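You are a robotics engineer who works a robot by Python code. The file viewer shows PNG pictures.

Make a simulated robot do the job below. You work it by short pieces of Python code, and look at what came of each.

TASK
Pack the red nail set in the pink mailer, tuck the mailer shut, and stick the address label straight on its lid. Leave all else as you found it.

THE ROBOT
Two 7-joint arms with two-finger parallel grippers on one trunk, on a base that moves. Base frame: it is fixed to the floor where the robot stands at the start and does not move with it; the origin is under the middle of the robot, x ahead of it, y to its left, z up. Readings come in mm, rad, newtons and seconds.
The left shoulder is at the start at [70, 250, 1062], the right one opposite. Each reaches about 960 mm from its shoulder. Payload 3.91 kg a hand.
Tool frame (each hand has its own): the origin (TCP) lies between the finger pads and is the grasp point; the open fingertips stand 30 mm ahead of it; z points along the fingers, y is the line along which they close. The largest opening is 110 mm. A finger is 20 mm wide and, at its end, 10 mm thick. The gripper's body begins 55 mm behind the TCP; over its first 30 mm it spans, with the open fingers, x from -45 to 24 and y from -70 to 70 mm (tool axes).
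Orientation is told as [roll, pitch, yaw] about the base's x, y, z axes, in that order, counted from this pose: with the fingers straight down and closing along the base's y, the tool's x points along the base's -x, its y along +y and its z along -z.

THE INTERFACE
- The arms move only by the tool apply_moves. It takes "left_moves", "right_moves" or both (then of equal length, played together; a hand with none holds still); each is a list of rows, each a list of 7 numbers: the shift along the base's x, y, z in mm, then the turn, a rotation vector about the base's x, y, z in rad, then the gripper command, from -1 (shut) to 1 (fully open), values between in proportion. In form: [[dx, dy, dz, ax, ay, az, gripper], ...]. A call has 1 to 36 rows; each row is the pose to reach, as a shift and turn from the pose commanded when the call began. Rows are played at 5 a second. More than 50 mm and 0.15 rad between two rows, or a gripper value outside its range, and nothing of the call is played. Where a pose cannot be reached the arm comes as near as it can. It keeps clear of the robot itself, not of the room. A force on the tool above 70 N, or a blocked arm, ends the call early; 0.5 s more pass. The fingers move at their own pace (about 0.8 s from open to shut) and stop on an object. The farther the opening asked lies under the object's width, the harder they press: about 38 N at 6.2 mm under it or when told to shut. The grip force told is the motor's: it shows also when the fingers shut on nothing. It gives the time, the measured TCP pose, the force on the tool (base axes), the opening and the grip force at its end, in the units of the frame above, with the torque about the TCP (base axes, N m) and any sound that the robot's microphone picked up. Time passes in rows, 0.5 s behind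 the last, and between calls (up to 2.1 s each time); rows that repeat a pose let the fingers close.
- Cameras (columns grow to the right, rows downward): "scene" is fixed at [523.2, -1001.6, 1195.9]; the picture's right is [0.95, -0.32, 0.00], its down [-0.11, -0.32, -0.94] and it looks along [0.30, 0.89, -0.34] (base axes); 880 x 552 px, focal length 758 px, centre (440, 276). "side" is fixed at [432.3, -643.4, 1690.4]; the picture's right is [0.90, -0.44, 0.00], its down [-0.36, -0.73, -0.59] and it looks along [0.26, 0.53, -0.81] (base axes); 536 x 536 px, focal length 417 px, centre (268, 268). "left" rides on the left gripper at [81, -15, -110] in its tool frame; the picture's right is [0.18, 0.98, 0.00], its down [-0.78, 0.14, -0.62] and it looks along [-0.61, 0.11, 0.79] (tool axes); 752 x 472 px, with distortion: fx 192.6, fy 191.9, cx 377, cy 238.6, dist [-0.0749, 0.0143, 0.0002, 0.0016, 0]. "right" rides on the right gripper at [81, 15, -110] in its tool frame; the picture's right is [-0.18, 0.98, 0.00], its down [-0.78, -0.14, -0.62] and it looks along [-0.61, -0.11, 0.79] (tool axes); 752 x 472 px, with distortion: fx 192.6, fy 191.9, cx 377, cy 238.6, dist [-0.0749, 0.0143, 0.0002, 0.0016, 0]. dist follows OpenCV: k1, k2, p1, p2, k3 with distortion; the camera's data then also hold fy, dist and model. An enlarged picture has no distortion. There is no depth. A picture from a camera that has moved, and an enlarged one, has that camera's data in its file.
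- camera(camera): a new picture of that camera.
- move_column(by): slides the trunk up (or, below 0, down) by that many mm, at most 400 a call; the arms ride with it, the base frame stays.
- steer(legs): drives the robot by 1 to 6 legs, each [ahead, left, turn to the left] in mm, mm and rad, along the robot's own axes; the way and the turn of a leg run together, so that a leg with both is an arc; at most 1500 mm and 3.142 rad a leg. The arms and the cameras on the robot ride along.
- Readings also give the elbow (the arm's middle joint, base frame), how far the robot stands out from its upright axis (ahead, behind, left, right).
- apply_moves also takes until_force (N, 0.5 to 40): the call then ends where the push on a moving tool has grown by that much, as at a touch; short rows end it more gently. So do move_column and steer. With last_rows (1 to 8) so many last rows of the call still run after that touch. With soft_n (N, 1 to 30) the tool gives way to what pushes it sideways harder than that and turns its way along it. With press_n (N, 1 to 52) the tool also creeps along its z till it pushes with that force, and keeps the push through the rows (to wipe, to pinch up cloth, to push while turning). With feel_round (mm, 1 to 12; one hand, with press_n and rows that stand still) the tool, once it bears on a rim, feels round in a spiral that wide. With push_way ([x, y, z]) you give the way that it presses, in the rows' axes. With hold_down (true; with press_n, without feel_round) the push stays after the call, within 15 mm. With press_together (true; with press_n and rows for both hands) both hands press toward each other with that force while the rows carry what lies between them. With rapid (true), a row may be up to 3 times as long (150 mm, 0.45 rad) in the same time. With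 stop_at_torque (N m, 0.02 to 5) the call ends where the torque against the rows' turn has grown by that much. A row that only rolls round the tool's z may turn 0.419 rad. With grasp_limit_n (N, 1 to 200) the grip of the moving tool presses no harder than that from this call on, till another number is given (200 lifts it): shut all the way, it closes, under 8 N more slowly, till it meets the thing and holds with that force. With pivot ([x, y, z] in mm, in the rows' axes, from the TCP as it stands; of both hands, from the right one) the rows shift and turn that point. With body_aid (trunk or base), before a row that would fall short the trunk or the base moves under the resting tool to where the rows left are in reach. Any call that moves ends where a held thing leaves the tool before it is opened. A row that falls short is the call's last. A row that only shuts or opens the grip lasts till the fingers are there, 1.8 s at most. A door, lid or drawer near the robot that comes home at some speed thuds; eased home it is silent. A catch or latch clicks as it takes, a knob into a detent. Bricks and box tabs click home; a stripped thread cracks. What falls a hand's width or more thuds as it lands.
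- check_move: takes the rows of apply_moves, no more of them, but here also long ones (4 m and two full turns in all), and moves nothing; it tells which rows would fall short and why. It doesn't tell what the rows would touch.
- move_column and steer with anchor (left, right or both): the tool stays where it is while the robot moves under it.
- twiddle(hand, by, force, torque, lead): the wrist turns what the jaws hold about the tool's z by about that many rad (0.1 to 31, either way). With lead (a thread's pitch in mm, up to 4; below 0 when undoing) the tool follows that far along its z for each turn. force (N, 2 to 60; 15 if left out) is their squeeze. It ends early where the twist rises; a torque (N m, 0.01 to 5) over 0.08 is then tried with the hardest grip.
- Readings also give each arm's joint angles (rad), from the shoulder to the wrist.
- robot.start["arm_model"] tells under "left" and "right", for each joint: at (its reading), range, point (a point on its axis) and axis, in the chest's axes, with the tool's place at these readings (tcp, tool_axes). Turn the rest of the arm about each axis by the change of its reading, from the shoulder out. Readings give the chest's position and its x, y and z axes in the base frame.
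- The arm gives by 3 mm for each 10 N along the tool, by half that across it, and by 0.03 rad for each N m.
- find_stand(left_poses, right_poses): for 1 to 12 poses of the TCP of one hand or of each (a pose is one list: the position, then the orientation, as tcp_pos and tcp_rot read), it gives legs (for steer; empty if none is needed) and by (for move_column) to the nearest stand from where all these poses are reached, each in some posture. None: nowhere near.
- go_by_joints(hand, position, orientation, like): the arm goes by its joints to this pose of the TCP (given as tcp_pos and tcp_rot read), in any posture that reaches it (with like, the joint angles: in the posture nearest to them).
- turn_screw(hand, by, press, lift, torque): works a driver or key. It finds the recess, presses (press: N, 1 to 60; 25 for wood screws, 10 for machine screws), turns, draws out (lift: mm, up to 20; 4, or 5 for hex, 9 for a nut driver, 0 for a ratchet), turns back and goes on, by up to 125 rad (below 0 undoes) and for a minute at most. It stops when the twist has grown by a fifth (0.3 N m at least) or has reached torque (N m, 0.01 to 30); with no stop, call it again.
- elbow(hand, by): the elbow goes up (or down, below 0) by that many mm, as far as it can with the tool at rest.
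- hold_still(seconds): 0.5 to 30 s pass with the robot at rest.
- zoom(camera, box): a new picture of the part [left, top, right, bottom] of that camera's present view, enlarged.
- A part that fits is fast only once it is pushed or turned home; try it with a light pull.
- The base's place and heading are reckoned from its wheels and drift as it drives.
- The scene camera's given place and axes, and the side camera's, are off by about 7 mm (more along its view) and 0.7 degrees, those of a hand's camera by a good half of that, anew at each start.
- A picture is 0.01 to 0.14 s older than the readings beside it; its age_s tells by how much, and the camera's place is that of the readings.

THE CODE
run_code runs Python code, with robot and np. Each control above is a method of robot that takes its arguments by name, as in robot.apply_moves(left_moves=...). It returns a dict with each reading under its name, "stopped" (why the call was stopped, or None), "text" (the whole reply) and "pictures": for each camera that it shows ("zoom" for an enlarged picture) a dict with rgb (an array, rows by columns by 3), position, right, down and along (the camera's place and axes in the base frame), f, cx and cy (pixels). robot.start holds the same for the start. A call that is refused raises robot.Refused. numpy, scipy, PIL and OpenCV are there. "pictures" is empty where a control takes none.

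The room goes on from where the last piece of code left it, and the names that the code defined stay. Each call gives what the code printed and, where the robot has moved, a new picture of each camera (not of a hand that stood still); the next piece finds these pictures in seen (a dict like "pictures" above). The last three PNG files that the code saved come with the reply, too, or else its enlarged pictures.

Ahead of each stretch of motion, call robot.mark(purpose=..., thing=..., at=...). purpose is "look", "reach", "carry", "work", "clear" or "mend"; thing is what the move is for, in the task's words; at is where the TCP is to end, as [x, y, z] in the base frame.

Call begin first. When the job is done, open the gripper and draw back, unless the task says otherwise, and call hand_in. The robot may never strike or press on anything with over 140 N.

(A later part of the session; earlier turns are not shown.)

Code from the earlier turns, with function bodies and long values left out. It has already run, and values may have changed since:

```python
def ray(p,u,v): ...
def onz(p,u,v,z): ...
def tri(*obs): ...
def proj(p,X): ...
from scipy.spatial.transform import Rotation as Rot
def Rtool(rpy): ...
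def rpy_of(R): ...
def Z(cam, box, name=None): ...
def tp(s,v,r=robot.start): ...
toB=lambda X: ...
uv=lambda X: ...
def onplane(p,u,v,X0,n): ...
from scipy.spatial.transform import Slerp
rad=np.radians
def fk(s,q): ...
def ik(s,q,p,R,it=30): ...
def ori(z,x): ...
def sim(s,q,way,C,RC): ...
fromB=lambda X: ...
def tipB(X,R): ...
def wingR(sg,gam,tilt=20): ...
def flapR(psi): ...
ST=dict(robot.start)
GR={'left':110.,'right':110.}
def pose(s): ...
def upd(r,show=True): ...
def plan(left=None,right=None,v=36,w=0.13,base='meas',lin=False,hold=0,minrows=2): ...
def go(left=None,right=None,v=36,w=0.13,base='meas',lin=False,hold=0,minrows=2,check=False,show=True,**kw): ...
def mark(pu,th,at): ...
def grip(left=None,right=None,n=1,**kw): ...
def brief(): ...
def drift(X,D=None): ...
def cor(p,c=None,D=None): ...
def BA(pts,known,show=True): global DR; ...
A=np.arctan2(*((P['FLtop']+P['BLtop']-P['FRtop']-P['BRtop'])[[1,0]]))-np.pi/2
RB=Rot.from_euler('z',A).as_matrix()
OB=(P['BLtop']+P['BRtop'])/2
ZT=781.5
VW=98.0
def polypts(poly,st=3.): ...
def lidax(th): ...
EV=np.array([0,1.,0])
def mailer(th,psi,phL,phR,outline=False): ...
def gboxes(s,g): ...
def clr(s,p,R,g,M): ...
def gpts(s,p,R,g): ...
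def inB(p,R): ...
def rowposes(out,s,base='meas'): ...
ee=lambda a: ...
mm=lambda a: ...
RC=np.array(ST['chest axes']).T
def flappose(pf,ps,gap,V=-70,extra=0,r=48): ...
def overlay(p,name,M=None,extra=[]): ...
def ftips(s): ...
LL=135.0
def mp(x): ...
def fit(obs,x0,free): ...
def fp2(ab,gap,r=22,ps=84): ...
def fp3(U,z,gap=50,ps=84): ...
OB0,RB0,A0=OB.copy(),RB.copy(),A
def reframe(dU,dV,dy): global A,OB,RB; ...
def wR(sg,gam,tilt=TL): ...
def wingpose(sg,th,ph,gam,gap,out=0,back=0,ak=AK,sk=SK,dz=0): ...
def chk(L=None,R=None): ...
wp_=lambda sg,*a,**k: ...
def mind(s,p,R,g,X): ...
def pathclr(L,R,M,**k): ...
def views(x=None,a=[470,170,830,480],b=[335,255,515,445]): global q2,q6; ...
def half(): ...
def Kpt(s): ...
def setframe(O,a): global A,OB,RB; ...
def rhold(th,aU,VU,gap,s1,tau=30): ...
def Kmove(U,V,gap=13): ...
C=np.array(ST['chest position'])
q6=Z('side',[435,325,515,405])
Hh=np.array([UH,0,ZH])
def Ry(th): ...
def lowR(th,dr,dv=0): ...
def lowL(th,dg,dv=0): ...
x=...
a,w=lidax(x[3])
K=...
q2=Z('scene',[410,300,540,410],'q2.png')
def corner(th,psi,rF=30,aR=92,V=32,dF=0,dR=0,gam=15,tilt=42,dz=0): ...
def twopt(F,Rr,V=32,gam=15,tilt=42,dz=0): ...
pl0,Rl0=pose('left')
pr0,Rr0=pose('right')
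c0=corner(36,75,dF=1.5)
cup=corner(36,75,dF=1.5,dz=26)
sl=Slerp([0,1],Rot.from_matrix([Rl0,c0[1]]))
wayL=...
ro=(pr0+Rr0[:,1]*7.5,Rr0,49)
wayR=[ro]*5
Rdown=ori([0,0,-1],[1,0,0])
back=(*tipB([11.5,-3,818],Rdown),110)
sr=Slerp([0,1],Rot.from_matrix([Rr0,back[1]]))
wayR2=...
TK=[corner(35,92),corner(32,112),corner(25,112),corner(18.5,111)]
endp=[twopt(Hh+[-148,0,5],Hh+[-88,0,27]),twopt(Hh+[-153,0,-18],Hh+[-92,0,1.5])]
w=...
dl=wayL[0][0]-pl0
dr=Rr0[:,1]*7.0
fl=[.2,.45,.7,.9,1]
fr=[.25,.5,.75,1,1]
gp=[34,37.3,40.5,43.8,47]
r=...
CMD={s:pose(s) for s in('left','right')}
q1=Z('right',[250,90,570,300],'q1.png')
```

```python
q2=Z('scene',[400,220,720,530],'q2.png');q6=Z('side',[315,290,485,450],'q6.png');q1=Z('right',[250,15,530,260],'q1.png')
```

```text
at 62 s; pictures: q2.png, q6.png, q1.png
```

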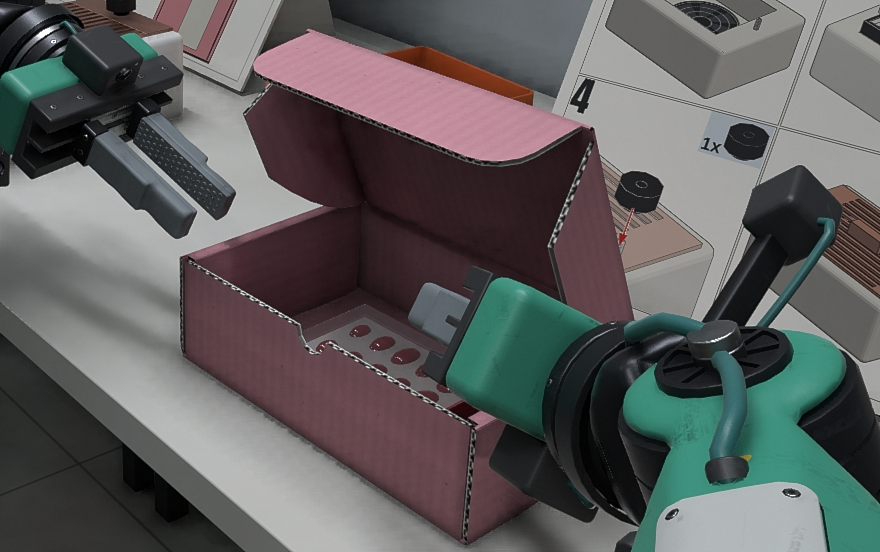

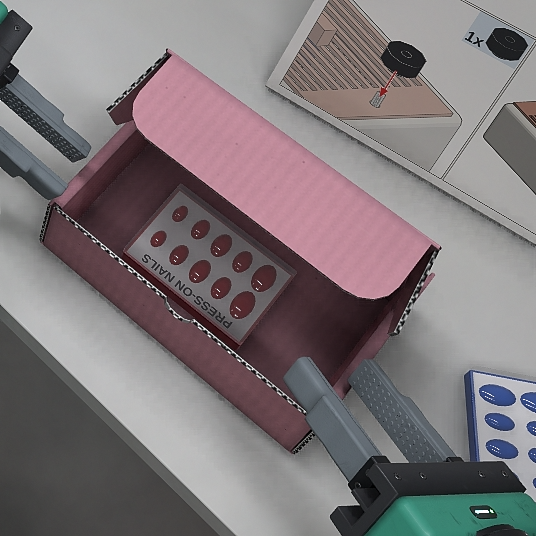

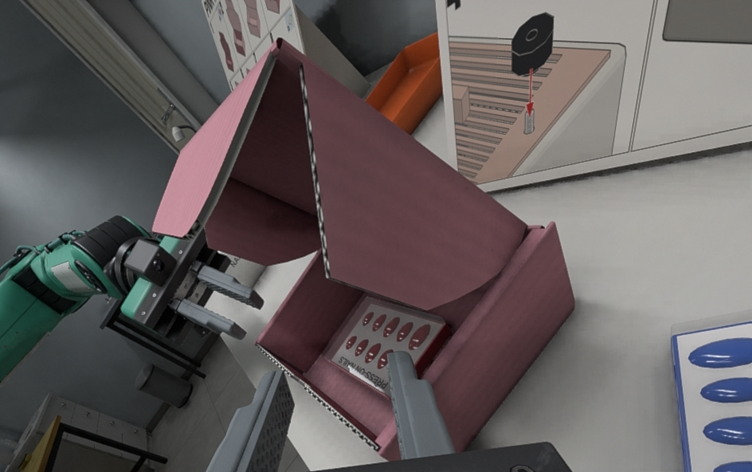

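```python
x=fit([(q2,'FLtop',182,257),(q2,'FLbot',184,358),(q2,'lidL',308,30),(q2,'lidR',593,128),(q2,'FRtop',474,428),(q2,'FRbot',466,544),(q2,'wLtip',245,115),(q2,'wRtip',551,248),(q6,'lidL',167,49),(q6,'lidR',440,248),(q6,'BRtop',436,276),(q6,'FLtop',51,202),(q6,'FRbot',294,453),(q6,'wLtip',108,111),(q6,'wRtip',396,334),(q2,('fL','fR'),380,122),(q6,('fL','fR'),240,216)],[0,0,0,67,76,65,70],[0,1,2,3,4,5,6])
reframe(*x[:3]);X=x.copy();TH=x[3];print(np.degrees(A-A0),RB0.T@(OB-OB0))
def lhold(th,thh,ph,gap,sw,tau=28,ac=104,out=0,up=0):
    a,w=lidax(th);ah,wh=lidax(thh);t=rad(tau);z=-np.cos(t)*EV+np.sin(t)*wh;c=-np.sin(t)*EV-np.cos(t)*wh
    E=Hh+ac*a+(VW+sw*np.cos(rad(ph))+1.5+out)*EV+sw*np.sin(rad(ph))*w+[0,0,up]
    return (*tipB(E+gap/2*c,ori(z,-ah)),gap)
def RRt(inc=0,gam=15,tilt=42): return Rot.from_euler('y',-inc).as_matrix()@wR(-1,gam,tilt)
def rtip(th,ph,out=0,ak=106,sk=29,up=0):
    a,w=lidax(th);R=RRt();K=Hh+ak*a-(VW+sk*np.cos(rad(ph))+1.5+out)*EV+sk*np.sin(rad(ph))*w+[0,0,up]
    return (*tipB(K-9*R[:,0]+9*R[:,1]+1*R[:,2],R),0)
def rtwo(F,Rr,V=-28,dz=0):
    d=np.array(Rr)-np.array(F);R=RRt(np.arctan2(d[2],d[0]));gap=np.hypot(d[0],d[2])/np.cos(rad(15));mid=(np.array(F)+Rr)/2+[0,V,dz]
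    return (*tipB(mid+9.3*R[:,0]+0.7*R[:,2],R),gap-1.0)
def rcorner(th,psi,rF=32,aR=78,V=-28,dF=0,dR=0,dz=0):
    a,w=lidax(th);ab=90-th+psi
    return rtwo(Hh+LL*a+rF*ee(ab)+(1.5+dF)*mm(ab),Hh+aR*a-(1.5+dR)*w,V,dz)
pl0,Rl0=pose('left');pr0,Rr0=pose('right');print(toB(pl0),toB(pr0))
preL=lhold(TH,52,x[5],38,26,out=9);preR=rtip(TH,x[6],out=9)
sl=Slerp([0,1],Rot.from_matrix([Rl0,preL[1]]));sr=Slerp([0,1],Rot.from_matrix([Rr0,preR[1]]));print(toB(preL[0]),toB(preR[0]))
wayL=[(fromB([-120,150,890]),sl(.15).as_matrix(),28),(fromB([-78,156,925]),sl(.7).as_matrix(),38),preL]
wayR=[(fromB([-128,-150,897]),sr(.1).as_matrix(),40),(fromB([-105,-152,925]),sr(.65).as_matrix(),5),preR]
pathclr(wayL,wayR,mailer(*x[3:]),v=18)
inL=[lhold(TH,52,84,38,26),lhold(TH,52,99,38,26)];inR=[rtip(TH,86),rtip(TH,99)]
S=[(58,47),(49,42),(40,37),(31,32)]
dnL=[lhold(t,h,99,g,26) for (t,h),g in zip(S,(35,35,32,32))];dnR=[rtip(t,99) for t,h in S]
def parts(s,w,X):
    p,R=inB(w[0],w[1]);Y=(X-p)@R;o=[]
    for n in('tip+','tip-'):
        lo,hi=gboxes(s,w[2])[n];q=np.maximum(np.array(lo)-Y,Y-np.array(hi));o.append((np.linalg.norm(np.maximum(q,0),axis=1)+np.minimum(q.max(1),0)).min())
    return np.array(o)
for t,l,r in zip([TH]+[s[0] for s in S],inL[1:]+dnL,inR[1:]+dnR):
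    M=mailer(t,76,99,99);print(round(t),clr('left',*inB(l[0],l[1]),l[2],M),parts('left',l,M['wL']));print('    ',clr('right',*inB(r[0],r[1]),0,M),parts('right',r,M['wR']))
TKs=[(31,76),(31,94),(30,112),(24,112),(18.5,111)];TK=[rcorner(*t) for t in TKs]
for t,w in zip(TKs,TK): print(t,toB(w[0]).round(),round(w[2]),clr('right',*inB(w[0],w[1]),w[2],dict(mailer(*t,90,90),L=gpts('left',*inB(dnL[-1][0],dnL[-1][1]),32))))
chk(wayL+inL+dnL+[dnL[-1]]*5,wayR+inR+dnR+TK)
sim('left',ST['left_joint angles'],[(str(i),w[0],w[1]) for i,w in enumerate(wayL[1:]+inL[1:]+dnL[1::2])],C,RC)
sim('right',ST['right_joint angles'],[(str(i),w[0],w[1]) for i,w in enumerate(wayR[1:]+inR[1:]+dnR[1::2]+TK[::2])],C,RC)
```

```text
fit [ 3.9   2.74  1.88 64.92 71.86 79.76 79.32] res [-0.26 -0.63 -0.2  -2.29 -0.6   1.16 -0.02  2.05  0.6   0.34  0.16  0.13  0.45 -0.95  0.07 -0.6  -0.27  0.73  0.04  1.57 -1.06 -0.86 -0.64  0.84 -0.39  0.95
  0.83 -0.57  0.56 -0.92  0.79 -1.73]
3.04989809269973 [16.73 15.31  0.  ]
[-127.15  134.37  878.  ] [-134.89 -118.56  889.8 ]
[-44.64 130.69 946.64] [ -70.89 -142.84  940.94]
left [14. 20. 16. 13. 14. 15. 16.  9.  2.  5.]
left_lowz [37. 38. 41. 44. 49. 56. 64. 73. 82. 86.]
right [17. 29. 29. 25. 21. 17. 13. 10.  9.  9.]
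right_lowz [ 75.  81.  87.  95. 104. 112. 119. 125. 130. 132.]
hands [191. 217. 229. 235. 238. 239. 239. 229. 215. 208.]
65 lid 5.0 tip+ | flap 14.6 tip+ | wL 1.2 tip- | wR 170.9 tip+ | tray 68.8 tip- [13.64  1.2 ]
     lid 11.6 tip+ | flap 23.2 fin- | wL 184.5 tip- | wR 0.5 tip- | tray 67.9 tip- [1.59 0.5 ]
58 lid 2.9 tip+ | flap 15.5 tip+ | wL 1.2 tip- | wR 172.0 tip+ | tray 60.1 tip- [11.23  1.19]
     lid 12.4 tip+ | flap 22.9 fin- | wL 184.5 tip- | wR 0.5 tip- | tray 58.7 tip+ [1.43 0.5 ]
49 lid 4.1 tip+ | flap 17.7 tip+ | wL 1.4 tip- | wR 172.1 tip+ | tray 47.2 tip- [12.21  1.43]
     lid 13.6 tip+ | flap 22.7 fin- | wL 184.5 tip- | wR 0.5 tip- | tray 45.2 tip- [1.62 0.49]
40 lid 2.6 tip+ | flap 19.6 tip+ | wL 1.7 tip- | wR 173.3 tip+ | tray 32.9 tip- [10.03  1.74]
     lid 14.8 tip+ | flap 22.9 fin- | wL 184.6 tip- | wR 0.5 tip- | tray 30.2 tip- [1.9 0.5]
31 lid 2.9 tip+ | flap 21.7 tip+ | wL 1.8 tip- | wR 173.3 tip+ | tray 17.6 tip- [10.38  1.85]
     lid 16.1 tip+ | flap 23.3 fin- | wL 184.6 tip- | wR 0.5 tip- | tray 14.1 tip+ [1.84 0.52]
(31, 76) [-106.  -43.  916.] 75 lid 1.2 tip+ | flap 1.0 tip- | wL 105.5 tip- | wR 20.2 dark | tray 46.1 tip- | L 92.0 tip-
(31, 94) [-104.  -43.  912.] 67 lid 1.7 tip+ | flap 1.2 tip- | wL 104.6 tip- | wR 17.2 dark | tray 39.9 tip- | L 90.7 tip-
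(30, 112) [-103.  -43.  909.] 57 lid 1.9 tip+ | flap 0.7 tip- | wL 104.1 tip- | wR 14.8 dark | tray 33.7 tip- | L 90.0 tip-
(24, 112) [-109.  -43.  898.] 57 lid 1.9 tip+ | flap 0.7 tip- | wL 104.1 tip- | wR 14.8 dark | tray 19.6 tip- | L 94.9 tip-
(18.5, 111) [-114.  -43.  887.] 58 lid 1.9 tip+ | flap 0.8 tip- | wL 104.1 tip- | wR 14.9 dark | tray 6.9 tip- | L 99.7 tip+
every row is in reach
left 0 [ 1.11  0.57 -1.09  1.52  2.25 -1.02 -1.56] 0.0 elbow [415. -69. 919.]
left 1 [ 1.15  0.36 -0.97  1.23  2.23 -1.33 -1.83] 0.0 elbow [ 447. -144.  919.]
left 2 [ 1.13  0.31 -0.91  1.21  2.16 -1.35 -1.8 ] 0.0 elbow [ 448. -164.  909.]
left 3 [ 1.05  0.35 -0.88  1.37  2.03 -1.29 -1.86] 0.0 elbow [ 432. -147.  886.]
left 4 [ 0.98  0.39 -0.87  1.49  1.91 -1.22 -1.95] 0.0 elbow [ 415. -133.  864.]
right 0 [ 1.16  1.15 -1.13  1.7  -0.92  1.02 -0.83] 0.0 elbow [  207. -1117.  1000.]
right 1 [ 1.29  1.03 -1.16  1.58 -1.07  1.19 -0.92] 0.0 elbow [  257. -1095.  1009.]
right 2 [ 1.3   1.01 -1.17  1.61 -1.09  1.16 -0.89] 0.0 elbow [  264. -1091.  1009.]
right 3 [ 1.25  1.05 -1.18  1.68 -1.09  1.11 -0.89] 0.0 elbow [  245. -1100.  1003.]
right 4 [ 1.19  1.08 -1.2   1.72 -1.1   1.05 -0.92] 0.0 elbow [  232. -1106.   995.]
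right 5 [ 1.29  0.95 -1.24  1.77 -1.17  1.07 -0.66] 0.0 elbow [  281. -1079.  1001.]
right 6 [ 1.25  0.99 -1.23  1.83 -1.26  0.94 -0.73] 0.0 elbow [  268. -1086.   995.]
right 7 [ 1.17  1.05 -1.23  1.93 -1.39  0.75 -0.8 ] 0.0 elbow [  242. -1098.   984.]
at 62 s; pictures: scene, side
```

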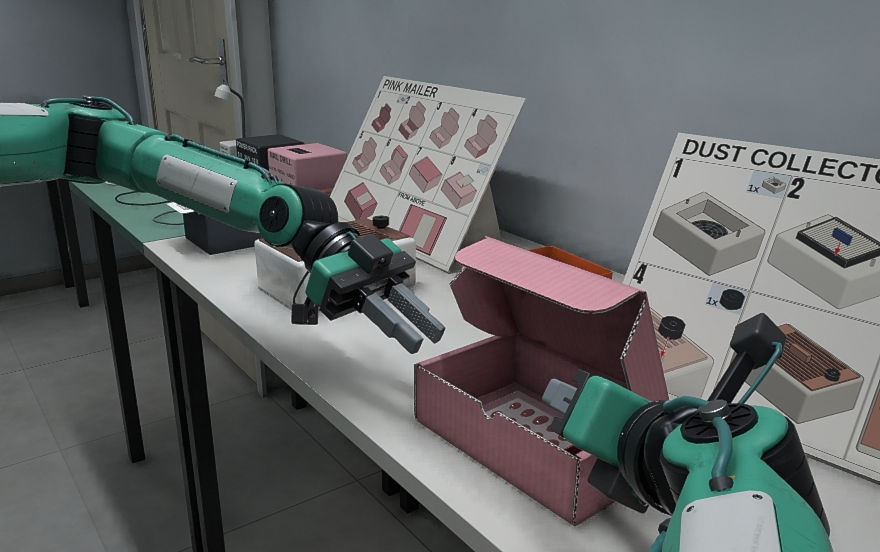

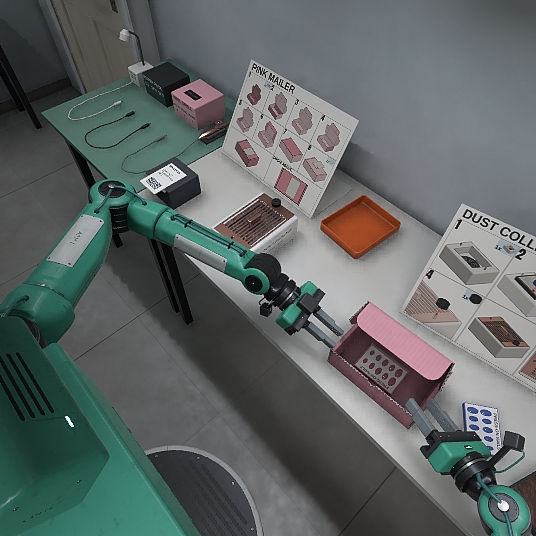

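```python
preL=lhold(TH,52,X[5],38,26,out=16);preR=rtip(TH,X[6],out=14)
wayL=[(fromB([-118,152,892]),sl(.15).as_matrix(),28),(fromB([-70,158,930]),sl(.72).as_matrix(),38),preL]
wayR=[(fromB([-128,-150,897]),sr(.1).as_matrix(),38),(fromB([-100,-156,928]),sr(.68).as_matrix(),0),preR]
assert pathclr(wayL,wayR,mailer(*X[3:]),v=18)>6
inL=[lhold(TH,52,82,38,26),lhold(TH,52,100,38,26)];inR=[rtip(TH,82),rtip(TH,99)]
mark('mend','pink mailer side flaps',inL[-1][0])
r=go(wayL+inL,wayR+inR,v=14,hold=1,show=False);brief();print(RB0.T@ST['left_elbow'])
views((TH,73,99,99),a=[400,220,760,530],b=[315,280,495,450])
q4=Z('left',[250,90,550,300],'q4.png')
```

```text
left [14. 20. 16. 15. 17. 18. 19. 15.  9.  6.]
left_lowz [37. 40. 43. 46. 51. 58. 65. 74. 82. 86.]
right [16. 28. 30. 27. 23. 19. 16. 15. 14. 14.]
right_lowz [ 75.  81.  87.  95. 104. 112. 120. 125. 130. 132.]
hands [191. 217. 232. 239. 243. 246. 247. 240. 227. 220.]
rows 14
left err [ 0.4  -1.12 -0.94] [ 0.17 -0.04  0.09] stopped None
right err [-1.19 -0.66  0.42] [-0.14 -0.17  0.05] stopped None
left tcp [807.4, -303.7, 945.7] rot [1.078, -0.906, -2.79] F [-1.1, 1.5, 0.5] M [0.05, 0.03, -0.03] w 38.0 gf 0.6 
   q [1.215, 0.368, -1.094, 1.23, 2.321, -1.255, -1.864] elbow [477.8, 18.8, 943.7]
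right tcp [861.4, -534.6, 941.3] rot [0.004, 0.835, -1.482] F [0.6, -1.5, -0.5] M [-0.05, -0.01, -0.02] w 0.0 gf 26.3 
   q [1.297, 1.019, -1.173, 1.627, -1.091, 1.157, -0.883] elbow [615.3, -939.6, 1011.7]
[ 462.79 -120.28  943.7 ]
at 65 s; pictures: scene, right, left, side, q2.png, q6.png, q4.png
```

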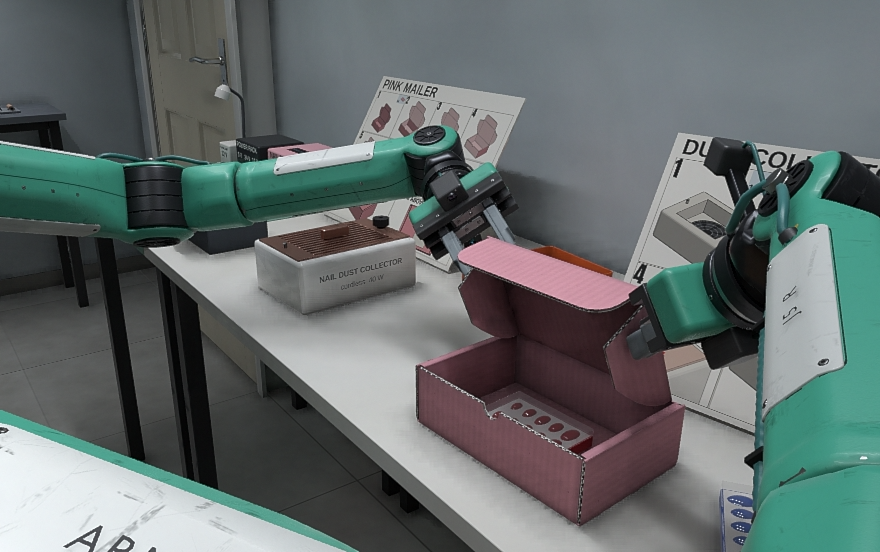

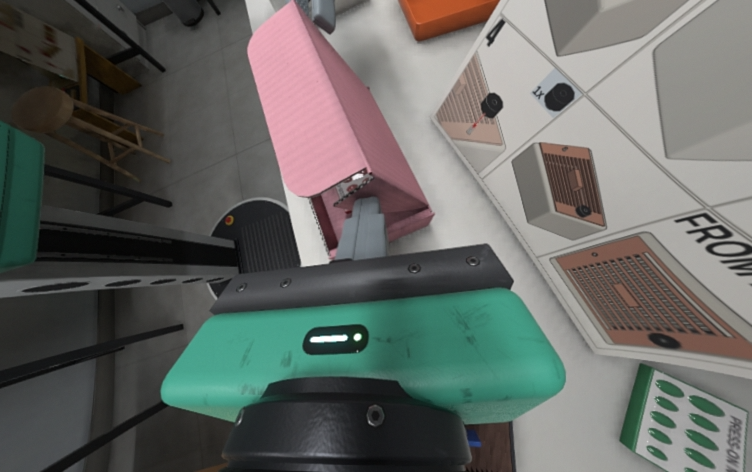

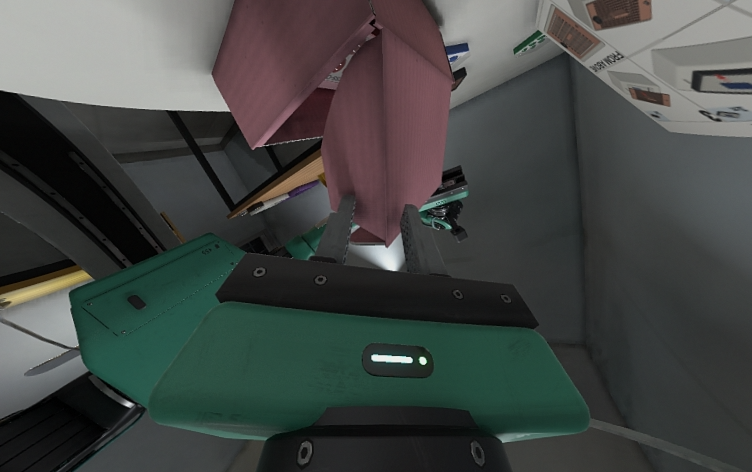

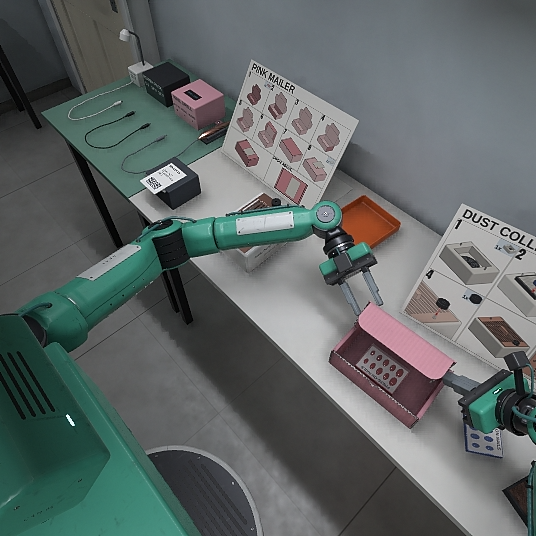

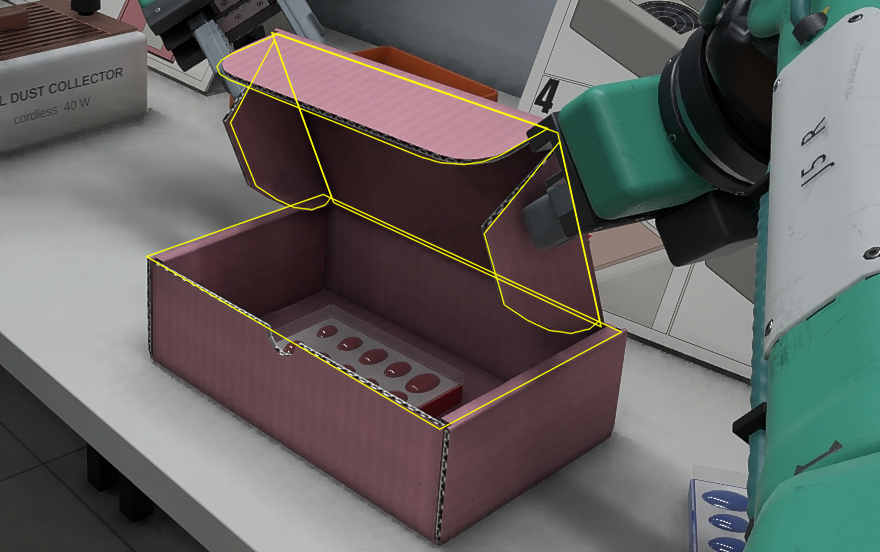

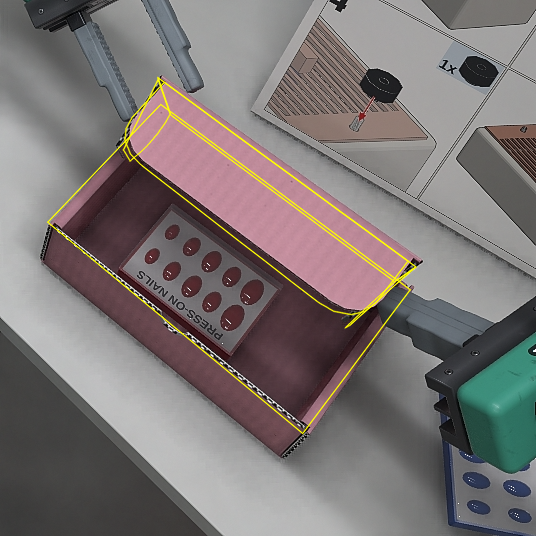

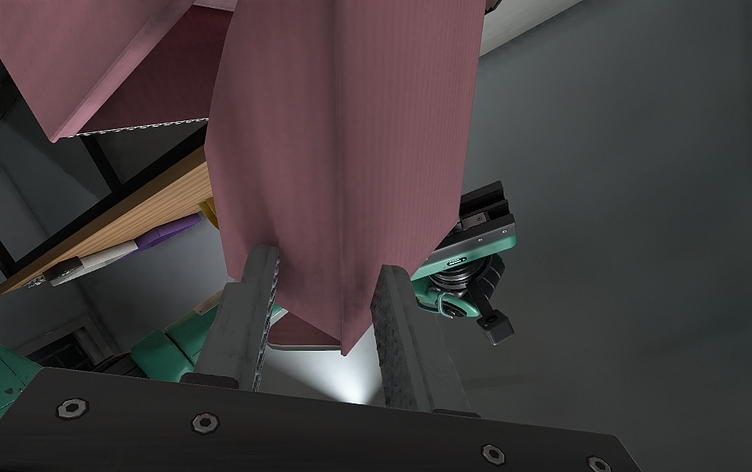

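```python
x=fit([(q2,'FLtop',149,258),(q2,'FRtop',447,430),(q2,'BRtop',627,333),(q2,'lidL',276,30),(q2,'wLtip',225,121),(q2,'wRtip',484,229),(q6,'FLtop',52,224),(q6,'FRtop',309,435),(q6,'BRtop',414,288),(q6,'lidR',423,263),(q6,'lidL',161,77)],[0,0,0,65,73,95,100],[0,1,2,3,5,6])
reframe(*x[:3])
print('off',RB.T@(pose('left')[0]-lhold(TH,52,99,38,26)[0]),RB.T@(pose('right')[0]-rtip(TH,102)[0]))
dnL=[lhold(t,h,100,g,26) for (t,h),g in zip(S,(34,34,30.3,30.3))];dnR=[rtip(t,101) for t,h in S]
mark('work','pink mailer lid',dnL[-1][0])
r=go(dnL,dnR,v=9,w=0.07,hold=1,show=False);brief();print(RB0.T@ST['left_elbow'])
views((31,73,97,101),a=[400,260,720,530],b=[315,290,485,450])
q4=Z('left',[250,60,550,300],'q4.png')
```

```text
fit [  1.26  -1.67   0.56  65.44  73.    91.46 104.36] res [ 0.27 -0.16  0.61 -0.03 -0.05 -1.05 -0.07  0.94  0.44 -1.12  0.7  -0.9  -1.    0.16 -0.26 -0.52 -0.02  0.41 -0.71  1.22  0.22  0.32]
off [-0.08  0.47 -0.9 ] [-4.05  0.69  0.31]
rows 10
left err [-0.34  1.16  1.8 ] [-0.28 -0.07  0.  ] stopped None
right err [ 0.79  0.77 -0.51] [-0.03 -0.12 -0.02] stopped None
left tcp [764.9, -317.3, 901.0] rot [1.088, -0.559, -2.788] F [-0.9, 0.6, 3.6] M [-0.12, -0.04, -0.03] w 30.7 gf 1.8 
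   q [1.129, 0.478, -1.126, 1.51, 2.117, -1.04, -2.021] elbow [438.3, 49.1, 917.2]
right tcp [833.7, -545.7, 886.7] rot [0.003, 0.837, -1.474] F [0.4, -1.4, -0.8] M [-0.03, 0.01, -0.02] w 0.0 gf 26.1 
   q [1.19, 1.082, -1.185, 1.714, -1.103, 1.072, -0.934] elbow [592.7, -956.5, 995.8]
[433.75 -79.85 917.2 ]
at 68 s; pictures: scene, right, left, side, q2.png, q6.png, q4.png
```

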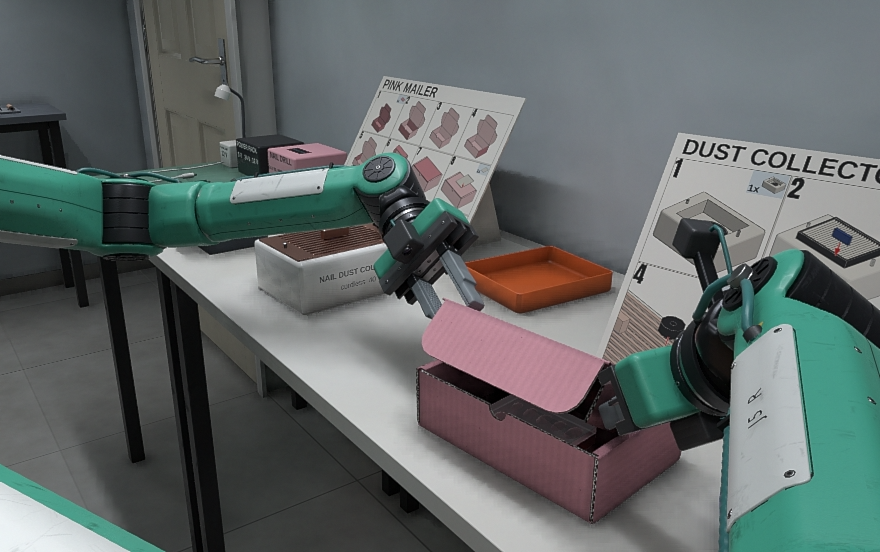

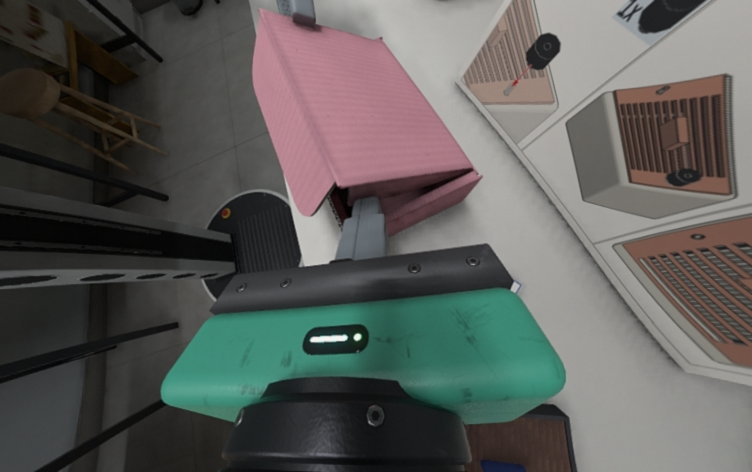

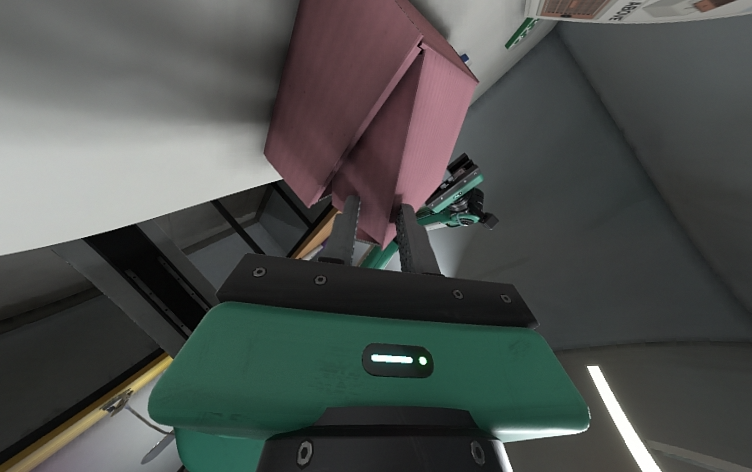

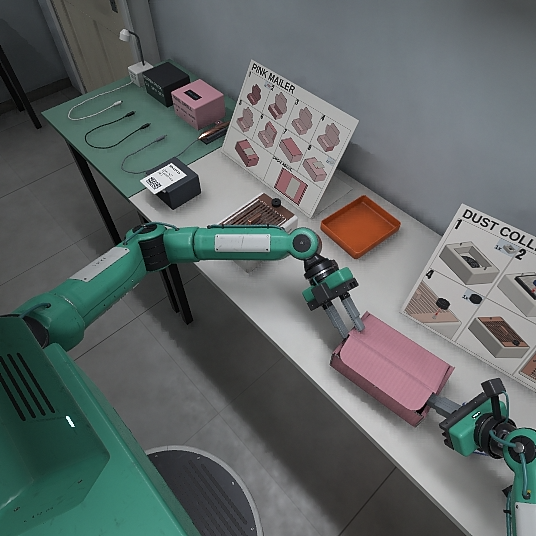

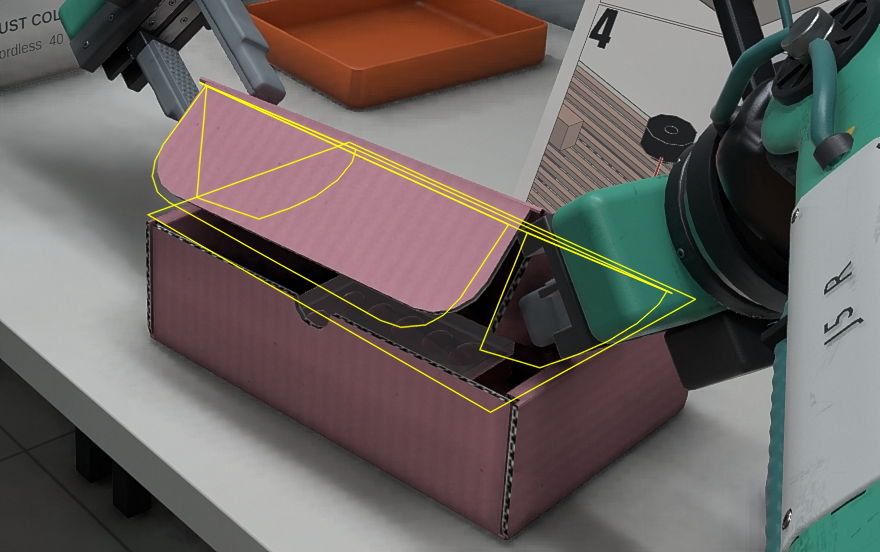

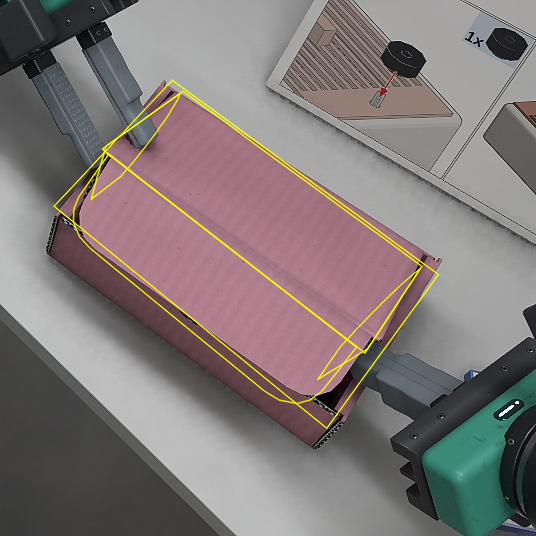

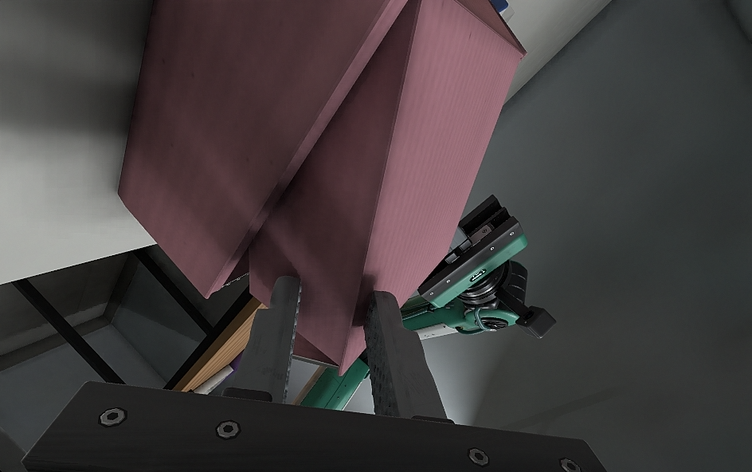

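```python
x=fit([(q2,'FLtop',149,223),(q2,'FLbot',152,338),(q2,'FRtop',516,403),(q2,'FRbot',505,539),(q2,'lidL',202,80),(q2,'lidR',541,213),(q6,'FLtop',55,216),(q6,'FLbot',47,252),(q6,'FRbot',315,448),(q6,'BRtop',441,260),(q6,'BLtop',164,81),(q2,('fL','fR'),300,257),(q6,('fL','fR'),200,324)],[0,0,0,32,73,90,100],[0,1,2,3,4])
reframe(*x[:3]);X=x.copy();print(np.degrees(A-A0),RB0.T@(OB-OB0))
TH=x[3];print(clr('left',*inB(*pose('left')),30.7,mailer(*x[3:])))
pr0,Rr0=pose('right');c0=rcorner(TH,x[4],dF=2,dR=2);print(toB(pr0),toB(c0[0]),c0[2])
sr=Slerp([0,1],Rot.from_matrix([Rr0,c0[1]]))
wayR=[(pr0+RB@[0,-16,3],Rr0,0),(fromB([-108,-142,922]),sr(.3).as_matrix(),35),(c0[0]+RB@[0,-72,24],sr(.7).as_matrix(),c0[2]),(c0[0]+RB@[0,-16,16],c0[1],c0[2]),c0]
assert pathclr(None,wayR[:-1],mailer(TH,x[4],90,100),v=16)>2
mark('reach','pink mailer front flap',c0[0])
r=go(right=wayR,v=16,show=False);brief()
views((TH,x[4],90,90),a=[400,260,720,530],b=[315,290,485,450])
q1=Z('right',[230,70,550,300],'q1.png')
```

```text
fit [  2.71   4.15   3.85  32.77  74.66  90.   100.  ] res [-0.78 -1.17 -1.12 -1.88  0.65  1.99  0.35  0.54 -0.05 -0.76  2.16  1.14  0.72 -0.63 -0.42  0.05 -0.62  0.56 -0.7  -0.34 -0.06 -0.52  0.29  0.2 ]
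7.465926698933734 [20.53 18.02  0.  ]
lid 1.8 tip+ | flap 22.8 tip+ | wL 1.3 tip- | wR 175.3 tip+ | tray 19.5 tip-
[-115.64 -119.12  886.7 ] [-104.2   -43.02  920.85] 78.23155514516247
right [ 4. 13. 14. 13.  9. 15. 19. 19. 18. 16. 14.]
right_lowz [ 78.  82.  95. 111. 122. 131. 131. 130. 128. 124. 122.]
rows 12
right err [-0.02  0.23  1.05] [-0.04  0.1   0.07] stopped None
left tcp [765.7, -317.5, 899.7] rot [1.085, -0.563, -2.788] F [0.1, 0.0, 0.2] M [-0.04, -0.03, 0.01] w 30.5 gf 0.3 
   q [1.129, 0.478, -1.127, 1.508, 2.115, -1.04, -2.019] elbow [438.4, 52.2, 917.1]
right tcp [812.8, -471.4, 921.9] rot [-0.169, 0.799, -1.531] F [-0.6, -0.7, 0.4] M [-0.01, 0.01, -0.02] w 78.3 gf 0.2 
   q [1.297, 0.918, -1.213, 1.693, -1.11, 1.178, -0.74] elbow [637.2, -901.2, 1000.9]
at 71 s; pictures: scene, right, side, q2.png, q6.png, q1.png
```

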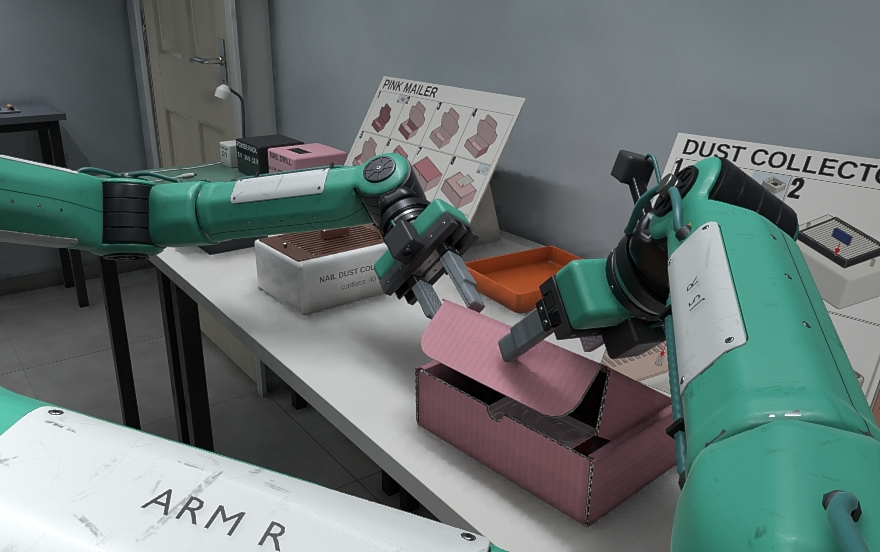

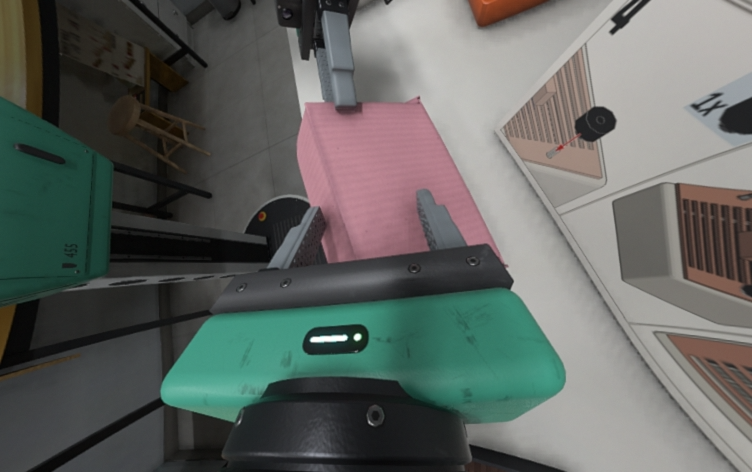

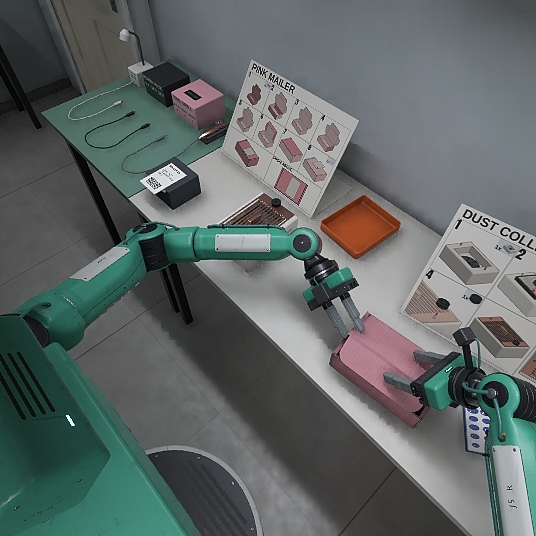

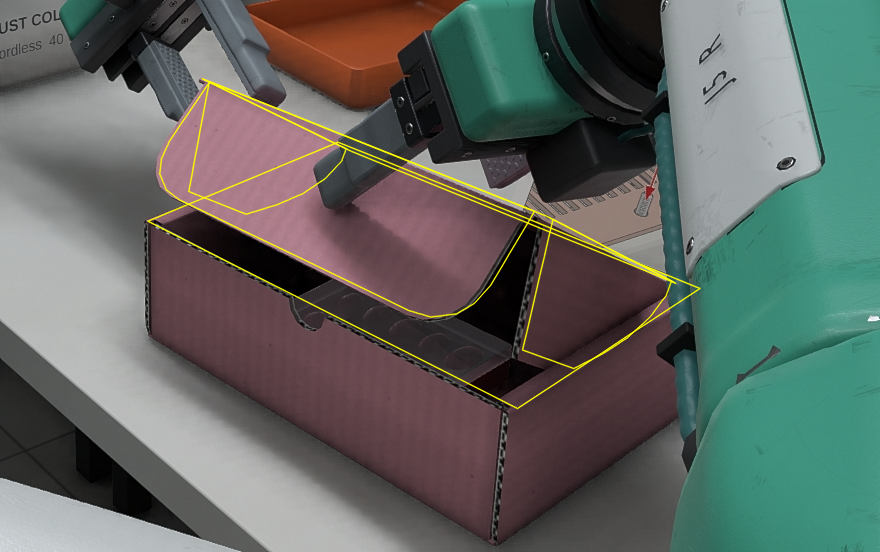

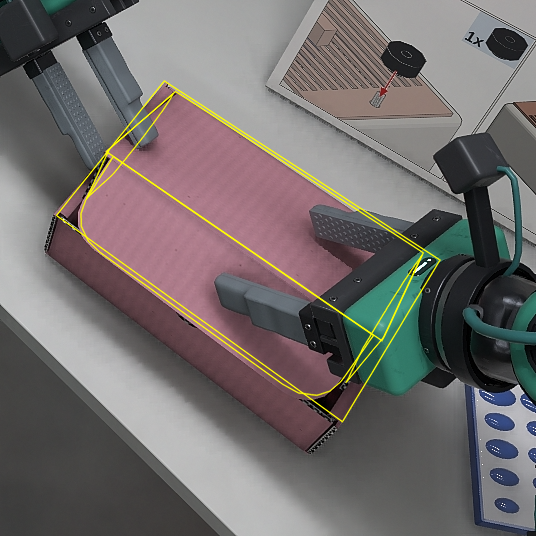

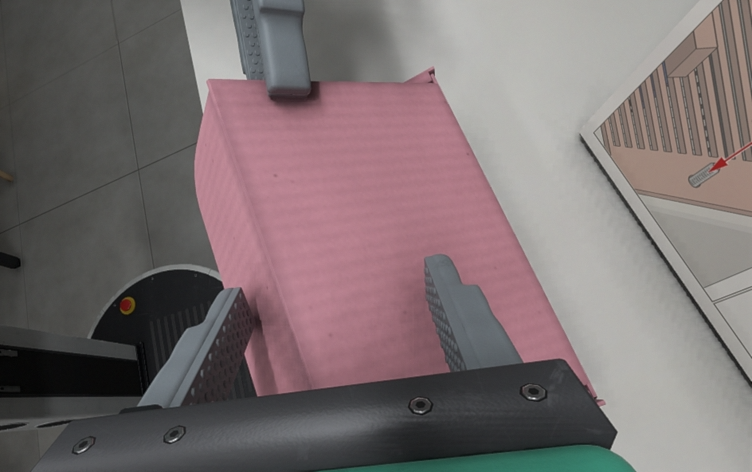

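```python
x=fit([(q2,'FLtop',147,222),(q2,'FLbot',150,337),(q2,'FRtop',505,408),(q2,'FRbot',495,544),(q2,'lidL',201,79),(q6,'FLtop',53,215),(q6,'FLbot',45,251),(q6,'FRbot',308,453),(q6,'BLtop',165,82),(q2,('fL','fR'),300,263),(q6,('fL','fR'),200,329)],[0,0,0,32,73,90,90],[0,1,2,3,4])
reframe(*x[:3]);X=x.copy();print(np.degrees(A-A0),RB0.T@(OB-OB0))
print(clr('right',*inB(*pose('right')),78.3,mailer(*x[3:])))
def plan_lag(out,s,g0):
    g=[g0/55-1]+[r[6] for r in out[s+'_moves']]
    rows=[r[:6]+[gg] for r,gg in zip(out[s+'_moves'],g[:-1])];rows.append(out[s+'_moves'][-1]);return rows
TK=[rcorner(32,77),rcorner(31.3,95),rcorner(30.5,113)]
out,end=plan(right=TK,minrows=9);rows=plan_lag(out,'right',GR['right']);print(np.array(rows))
mark('work','pink mailer front flap',TK[-1][0])
r=upd(robot.apply_moves(right_moves=rows),False);GR['right']=TK[-1][2];CMD['right']=TK[-1][:2] if not r['stopped'] else pose('right');print(r['stopped'],pose('right')[0]-TK[-1][0]);brief()
views((30.5,112,90,90),a=[400,260,720,530],b=[315,290,485,450])
q4=Z('left',[250,60,550,300]);overlay(q4,'q4.png',mailer(30.5,112,90,90,True))
```

```text
fit [-2.68 -1.66 -1.23 32.74 75.73 90.   90.  ] res [-0.92 -1.03 -1.23 -1.76  0.88  1.39  0.34  0.07 -0.54 -0.28  0.84 -0.5  -0.21  0.24  0.44  0.28  0.46 -0.09  0.02  0.01]
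6.23844704671192 [18.08 16.03  0.  ]
lid 5.2 tip+ | flap 2.5 tip- | wL 106.1 tip- | wR 22.1 dark | tray 53.5 tip-
[[ -1.96  -0.68  -1.93   0.    -0.01  -0.01   0.42]
 [ -4.03  -1.41  -4.74   0.01  -0.02  -0.02   0.4 ]
 [ -3.94  -1.37  -6.39   0.02  -0.05  -0.02   0.36]
 [ -3.72  -1.27  -7.54   0.03  -0.07  -0.02   0.31]
 [ -3.42  -1.15  -8.56   0.04  -0.1   -0.02   0.27]
 [ -3.04  -0.98  -9.76   0.05  -0.12  -0.02   0.23]
 [ -2.36  -0.7  -10.99   0.06  -0.14  -0.02   0.17]
 [ -1.65  -0.39 -12.     0.07  -0.17  -0.02   0.11]
 [ -1.26  -0.23 -12.5    0.08  -0.18  -0.02   0.06]
 [ -1.26  -0.23 -12.5    0.08  -0.18  -0.02   0.03]]
None [-0.84  0.23  0.9 ]
left tcp [765.5, -317.8, 899.5] rot [1.084, -0.56, -2.786] F [0.8, 0.2, 0.0] M [-0.01, 0.01, -0.03] w 29.9 gf 0.1 
   q [1.129, 0.476, -1.129, 1.506, 2.115, -1.04, -2.019] elbow [438.4, 52.2, 917.1]
right tcp [810.7, -471.4, 910.3] rot [0.109, 0.856, -1.348] F [-0.4, 0.1, 1.8] M [0.04, 0.04, 0.03] w 58.2 gf 0.9 
   q [1.25, 0.979, -1.22, 1.789, -1.199, 0.99, -0.82] elbow [622.0, -926.9, 997.5]
at 73 s; pictures: scene, right, side, q2.png, q6.png, q4.png
```

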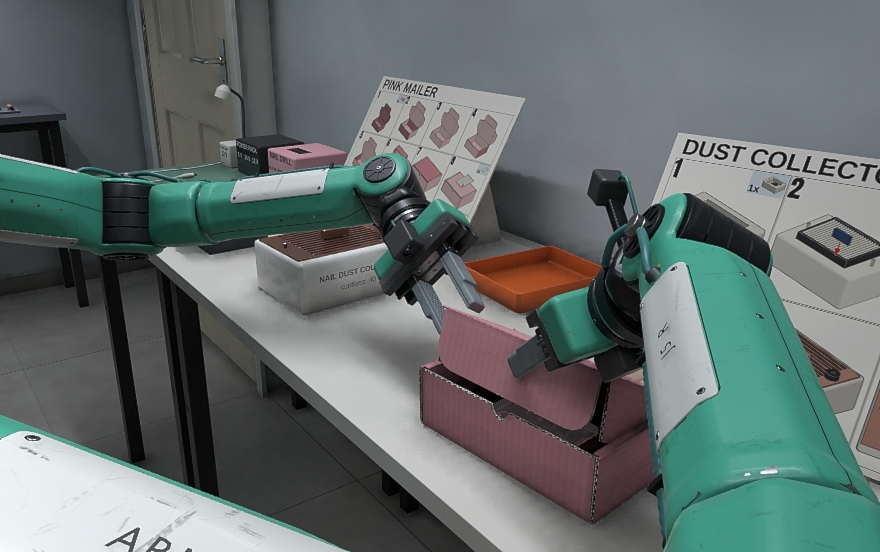

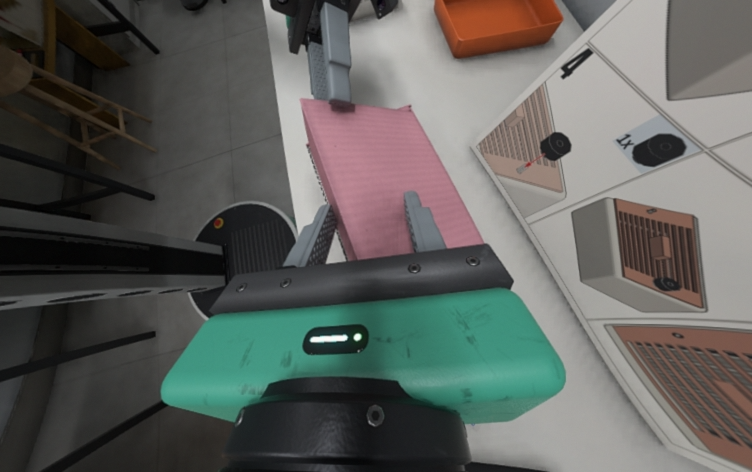

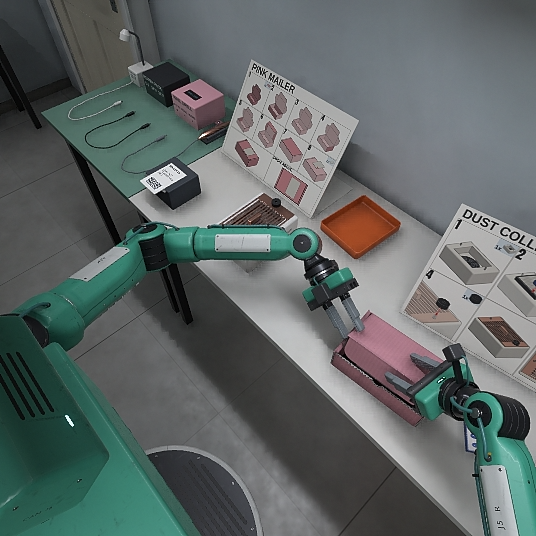

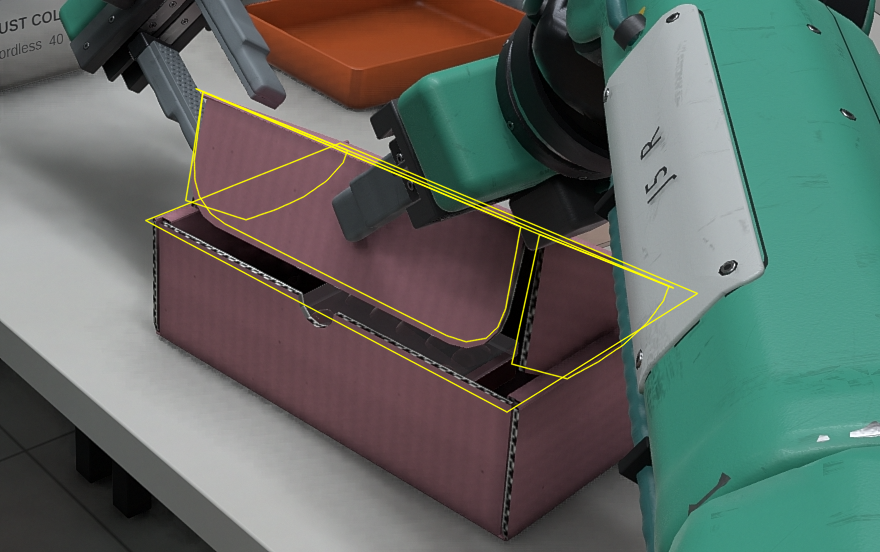

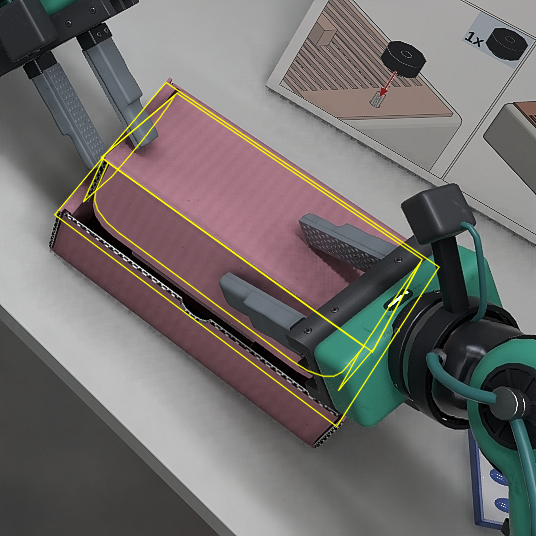

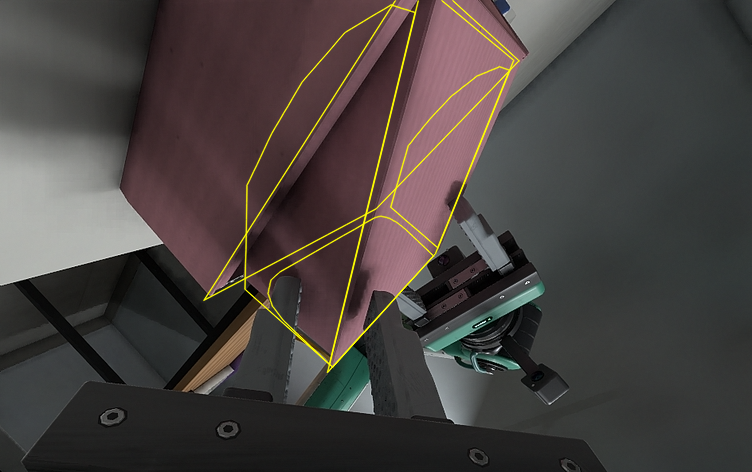

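```python
q2=Z('scene',[410,295,640,470],'q2.png');q6=Z('side',[325,330,435,440],'q6.png')
```

```text
at 73 s; pictures: q2.png, q6.png
```

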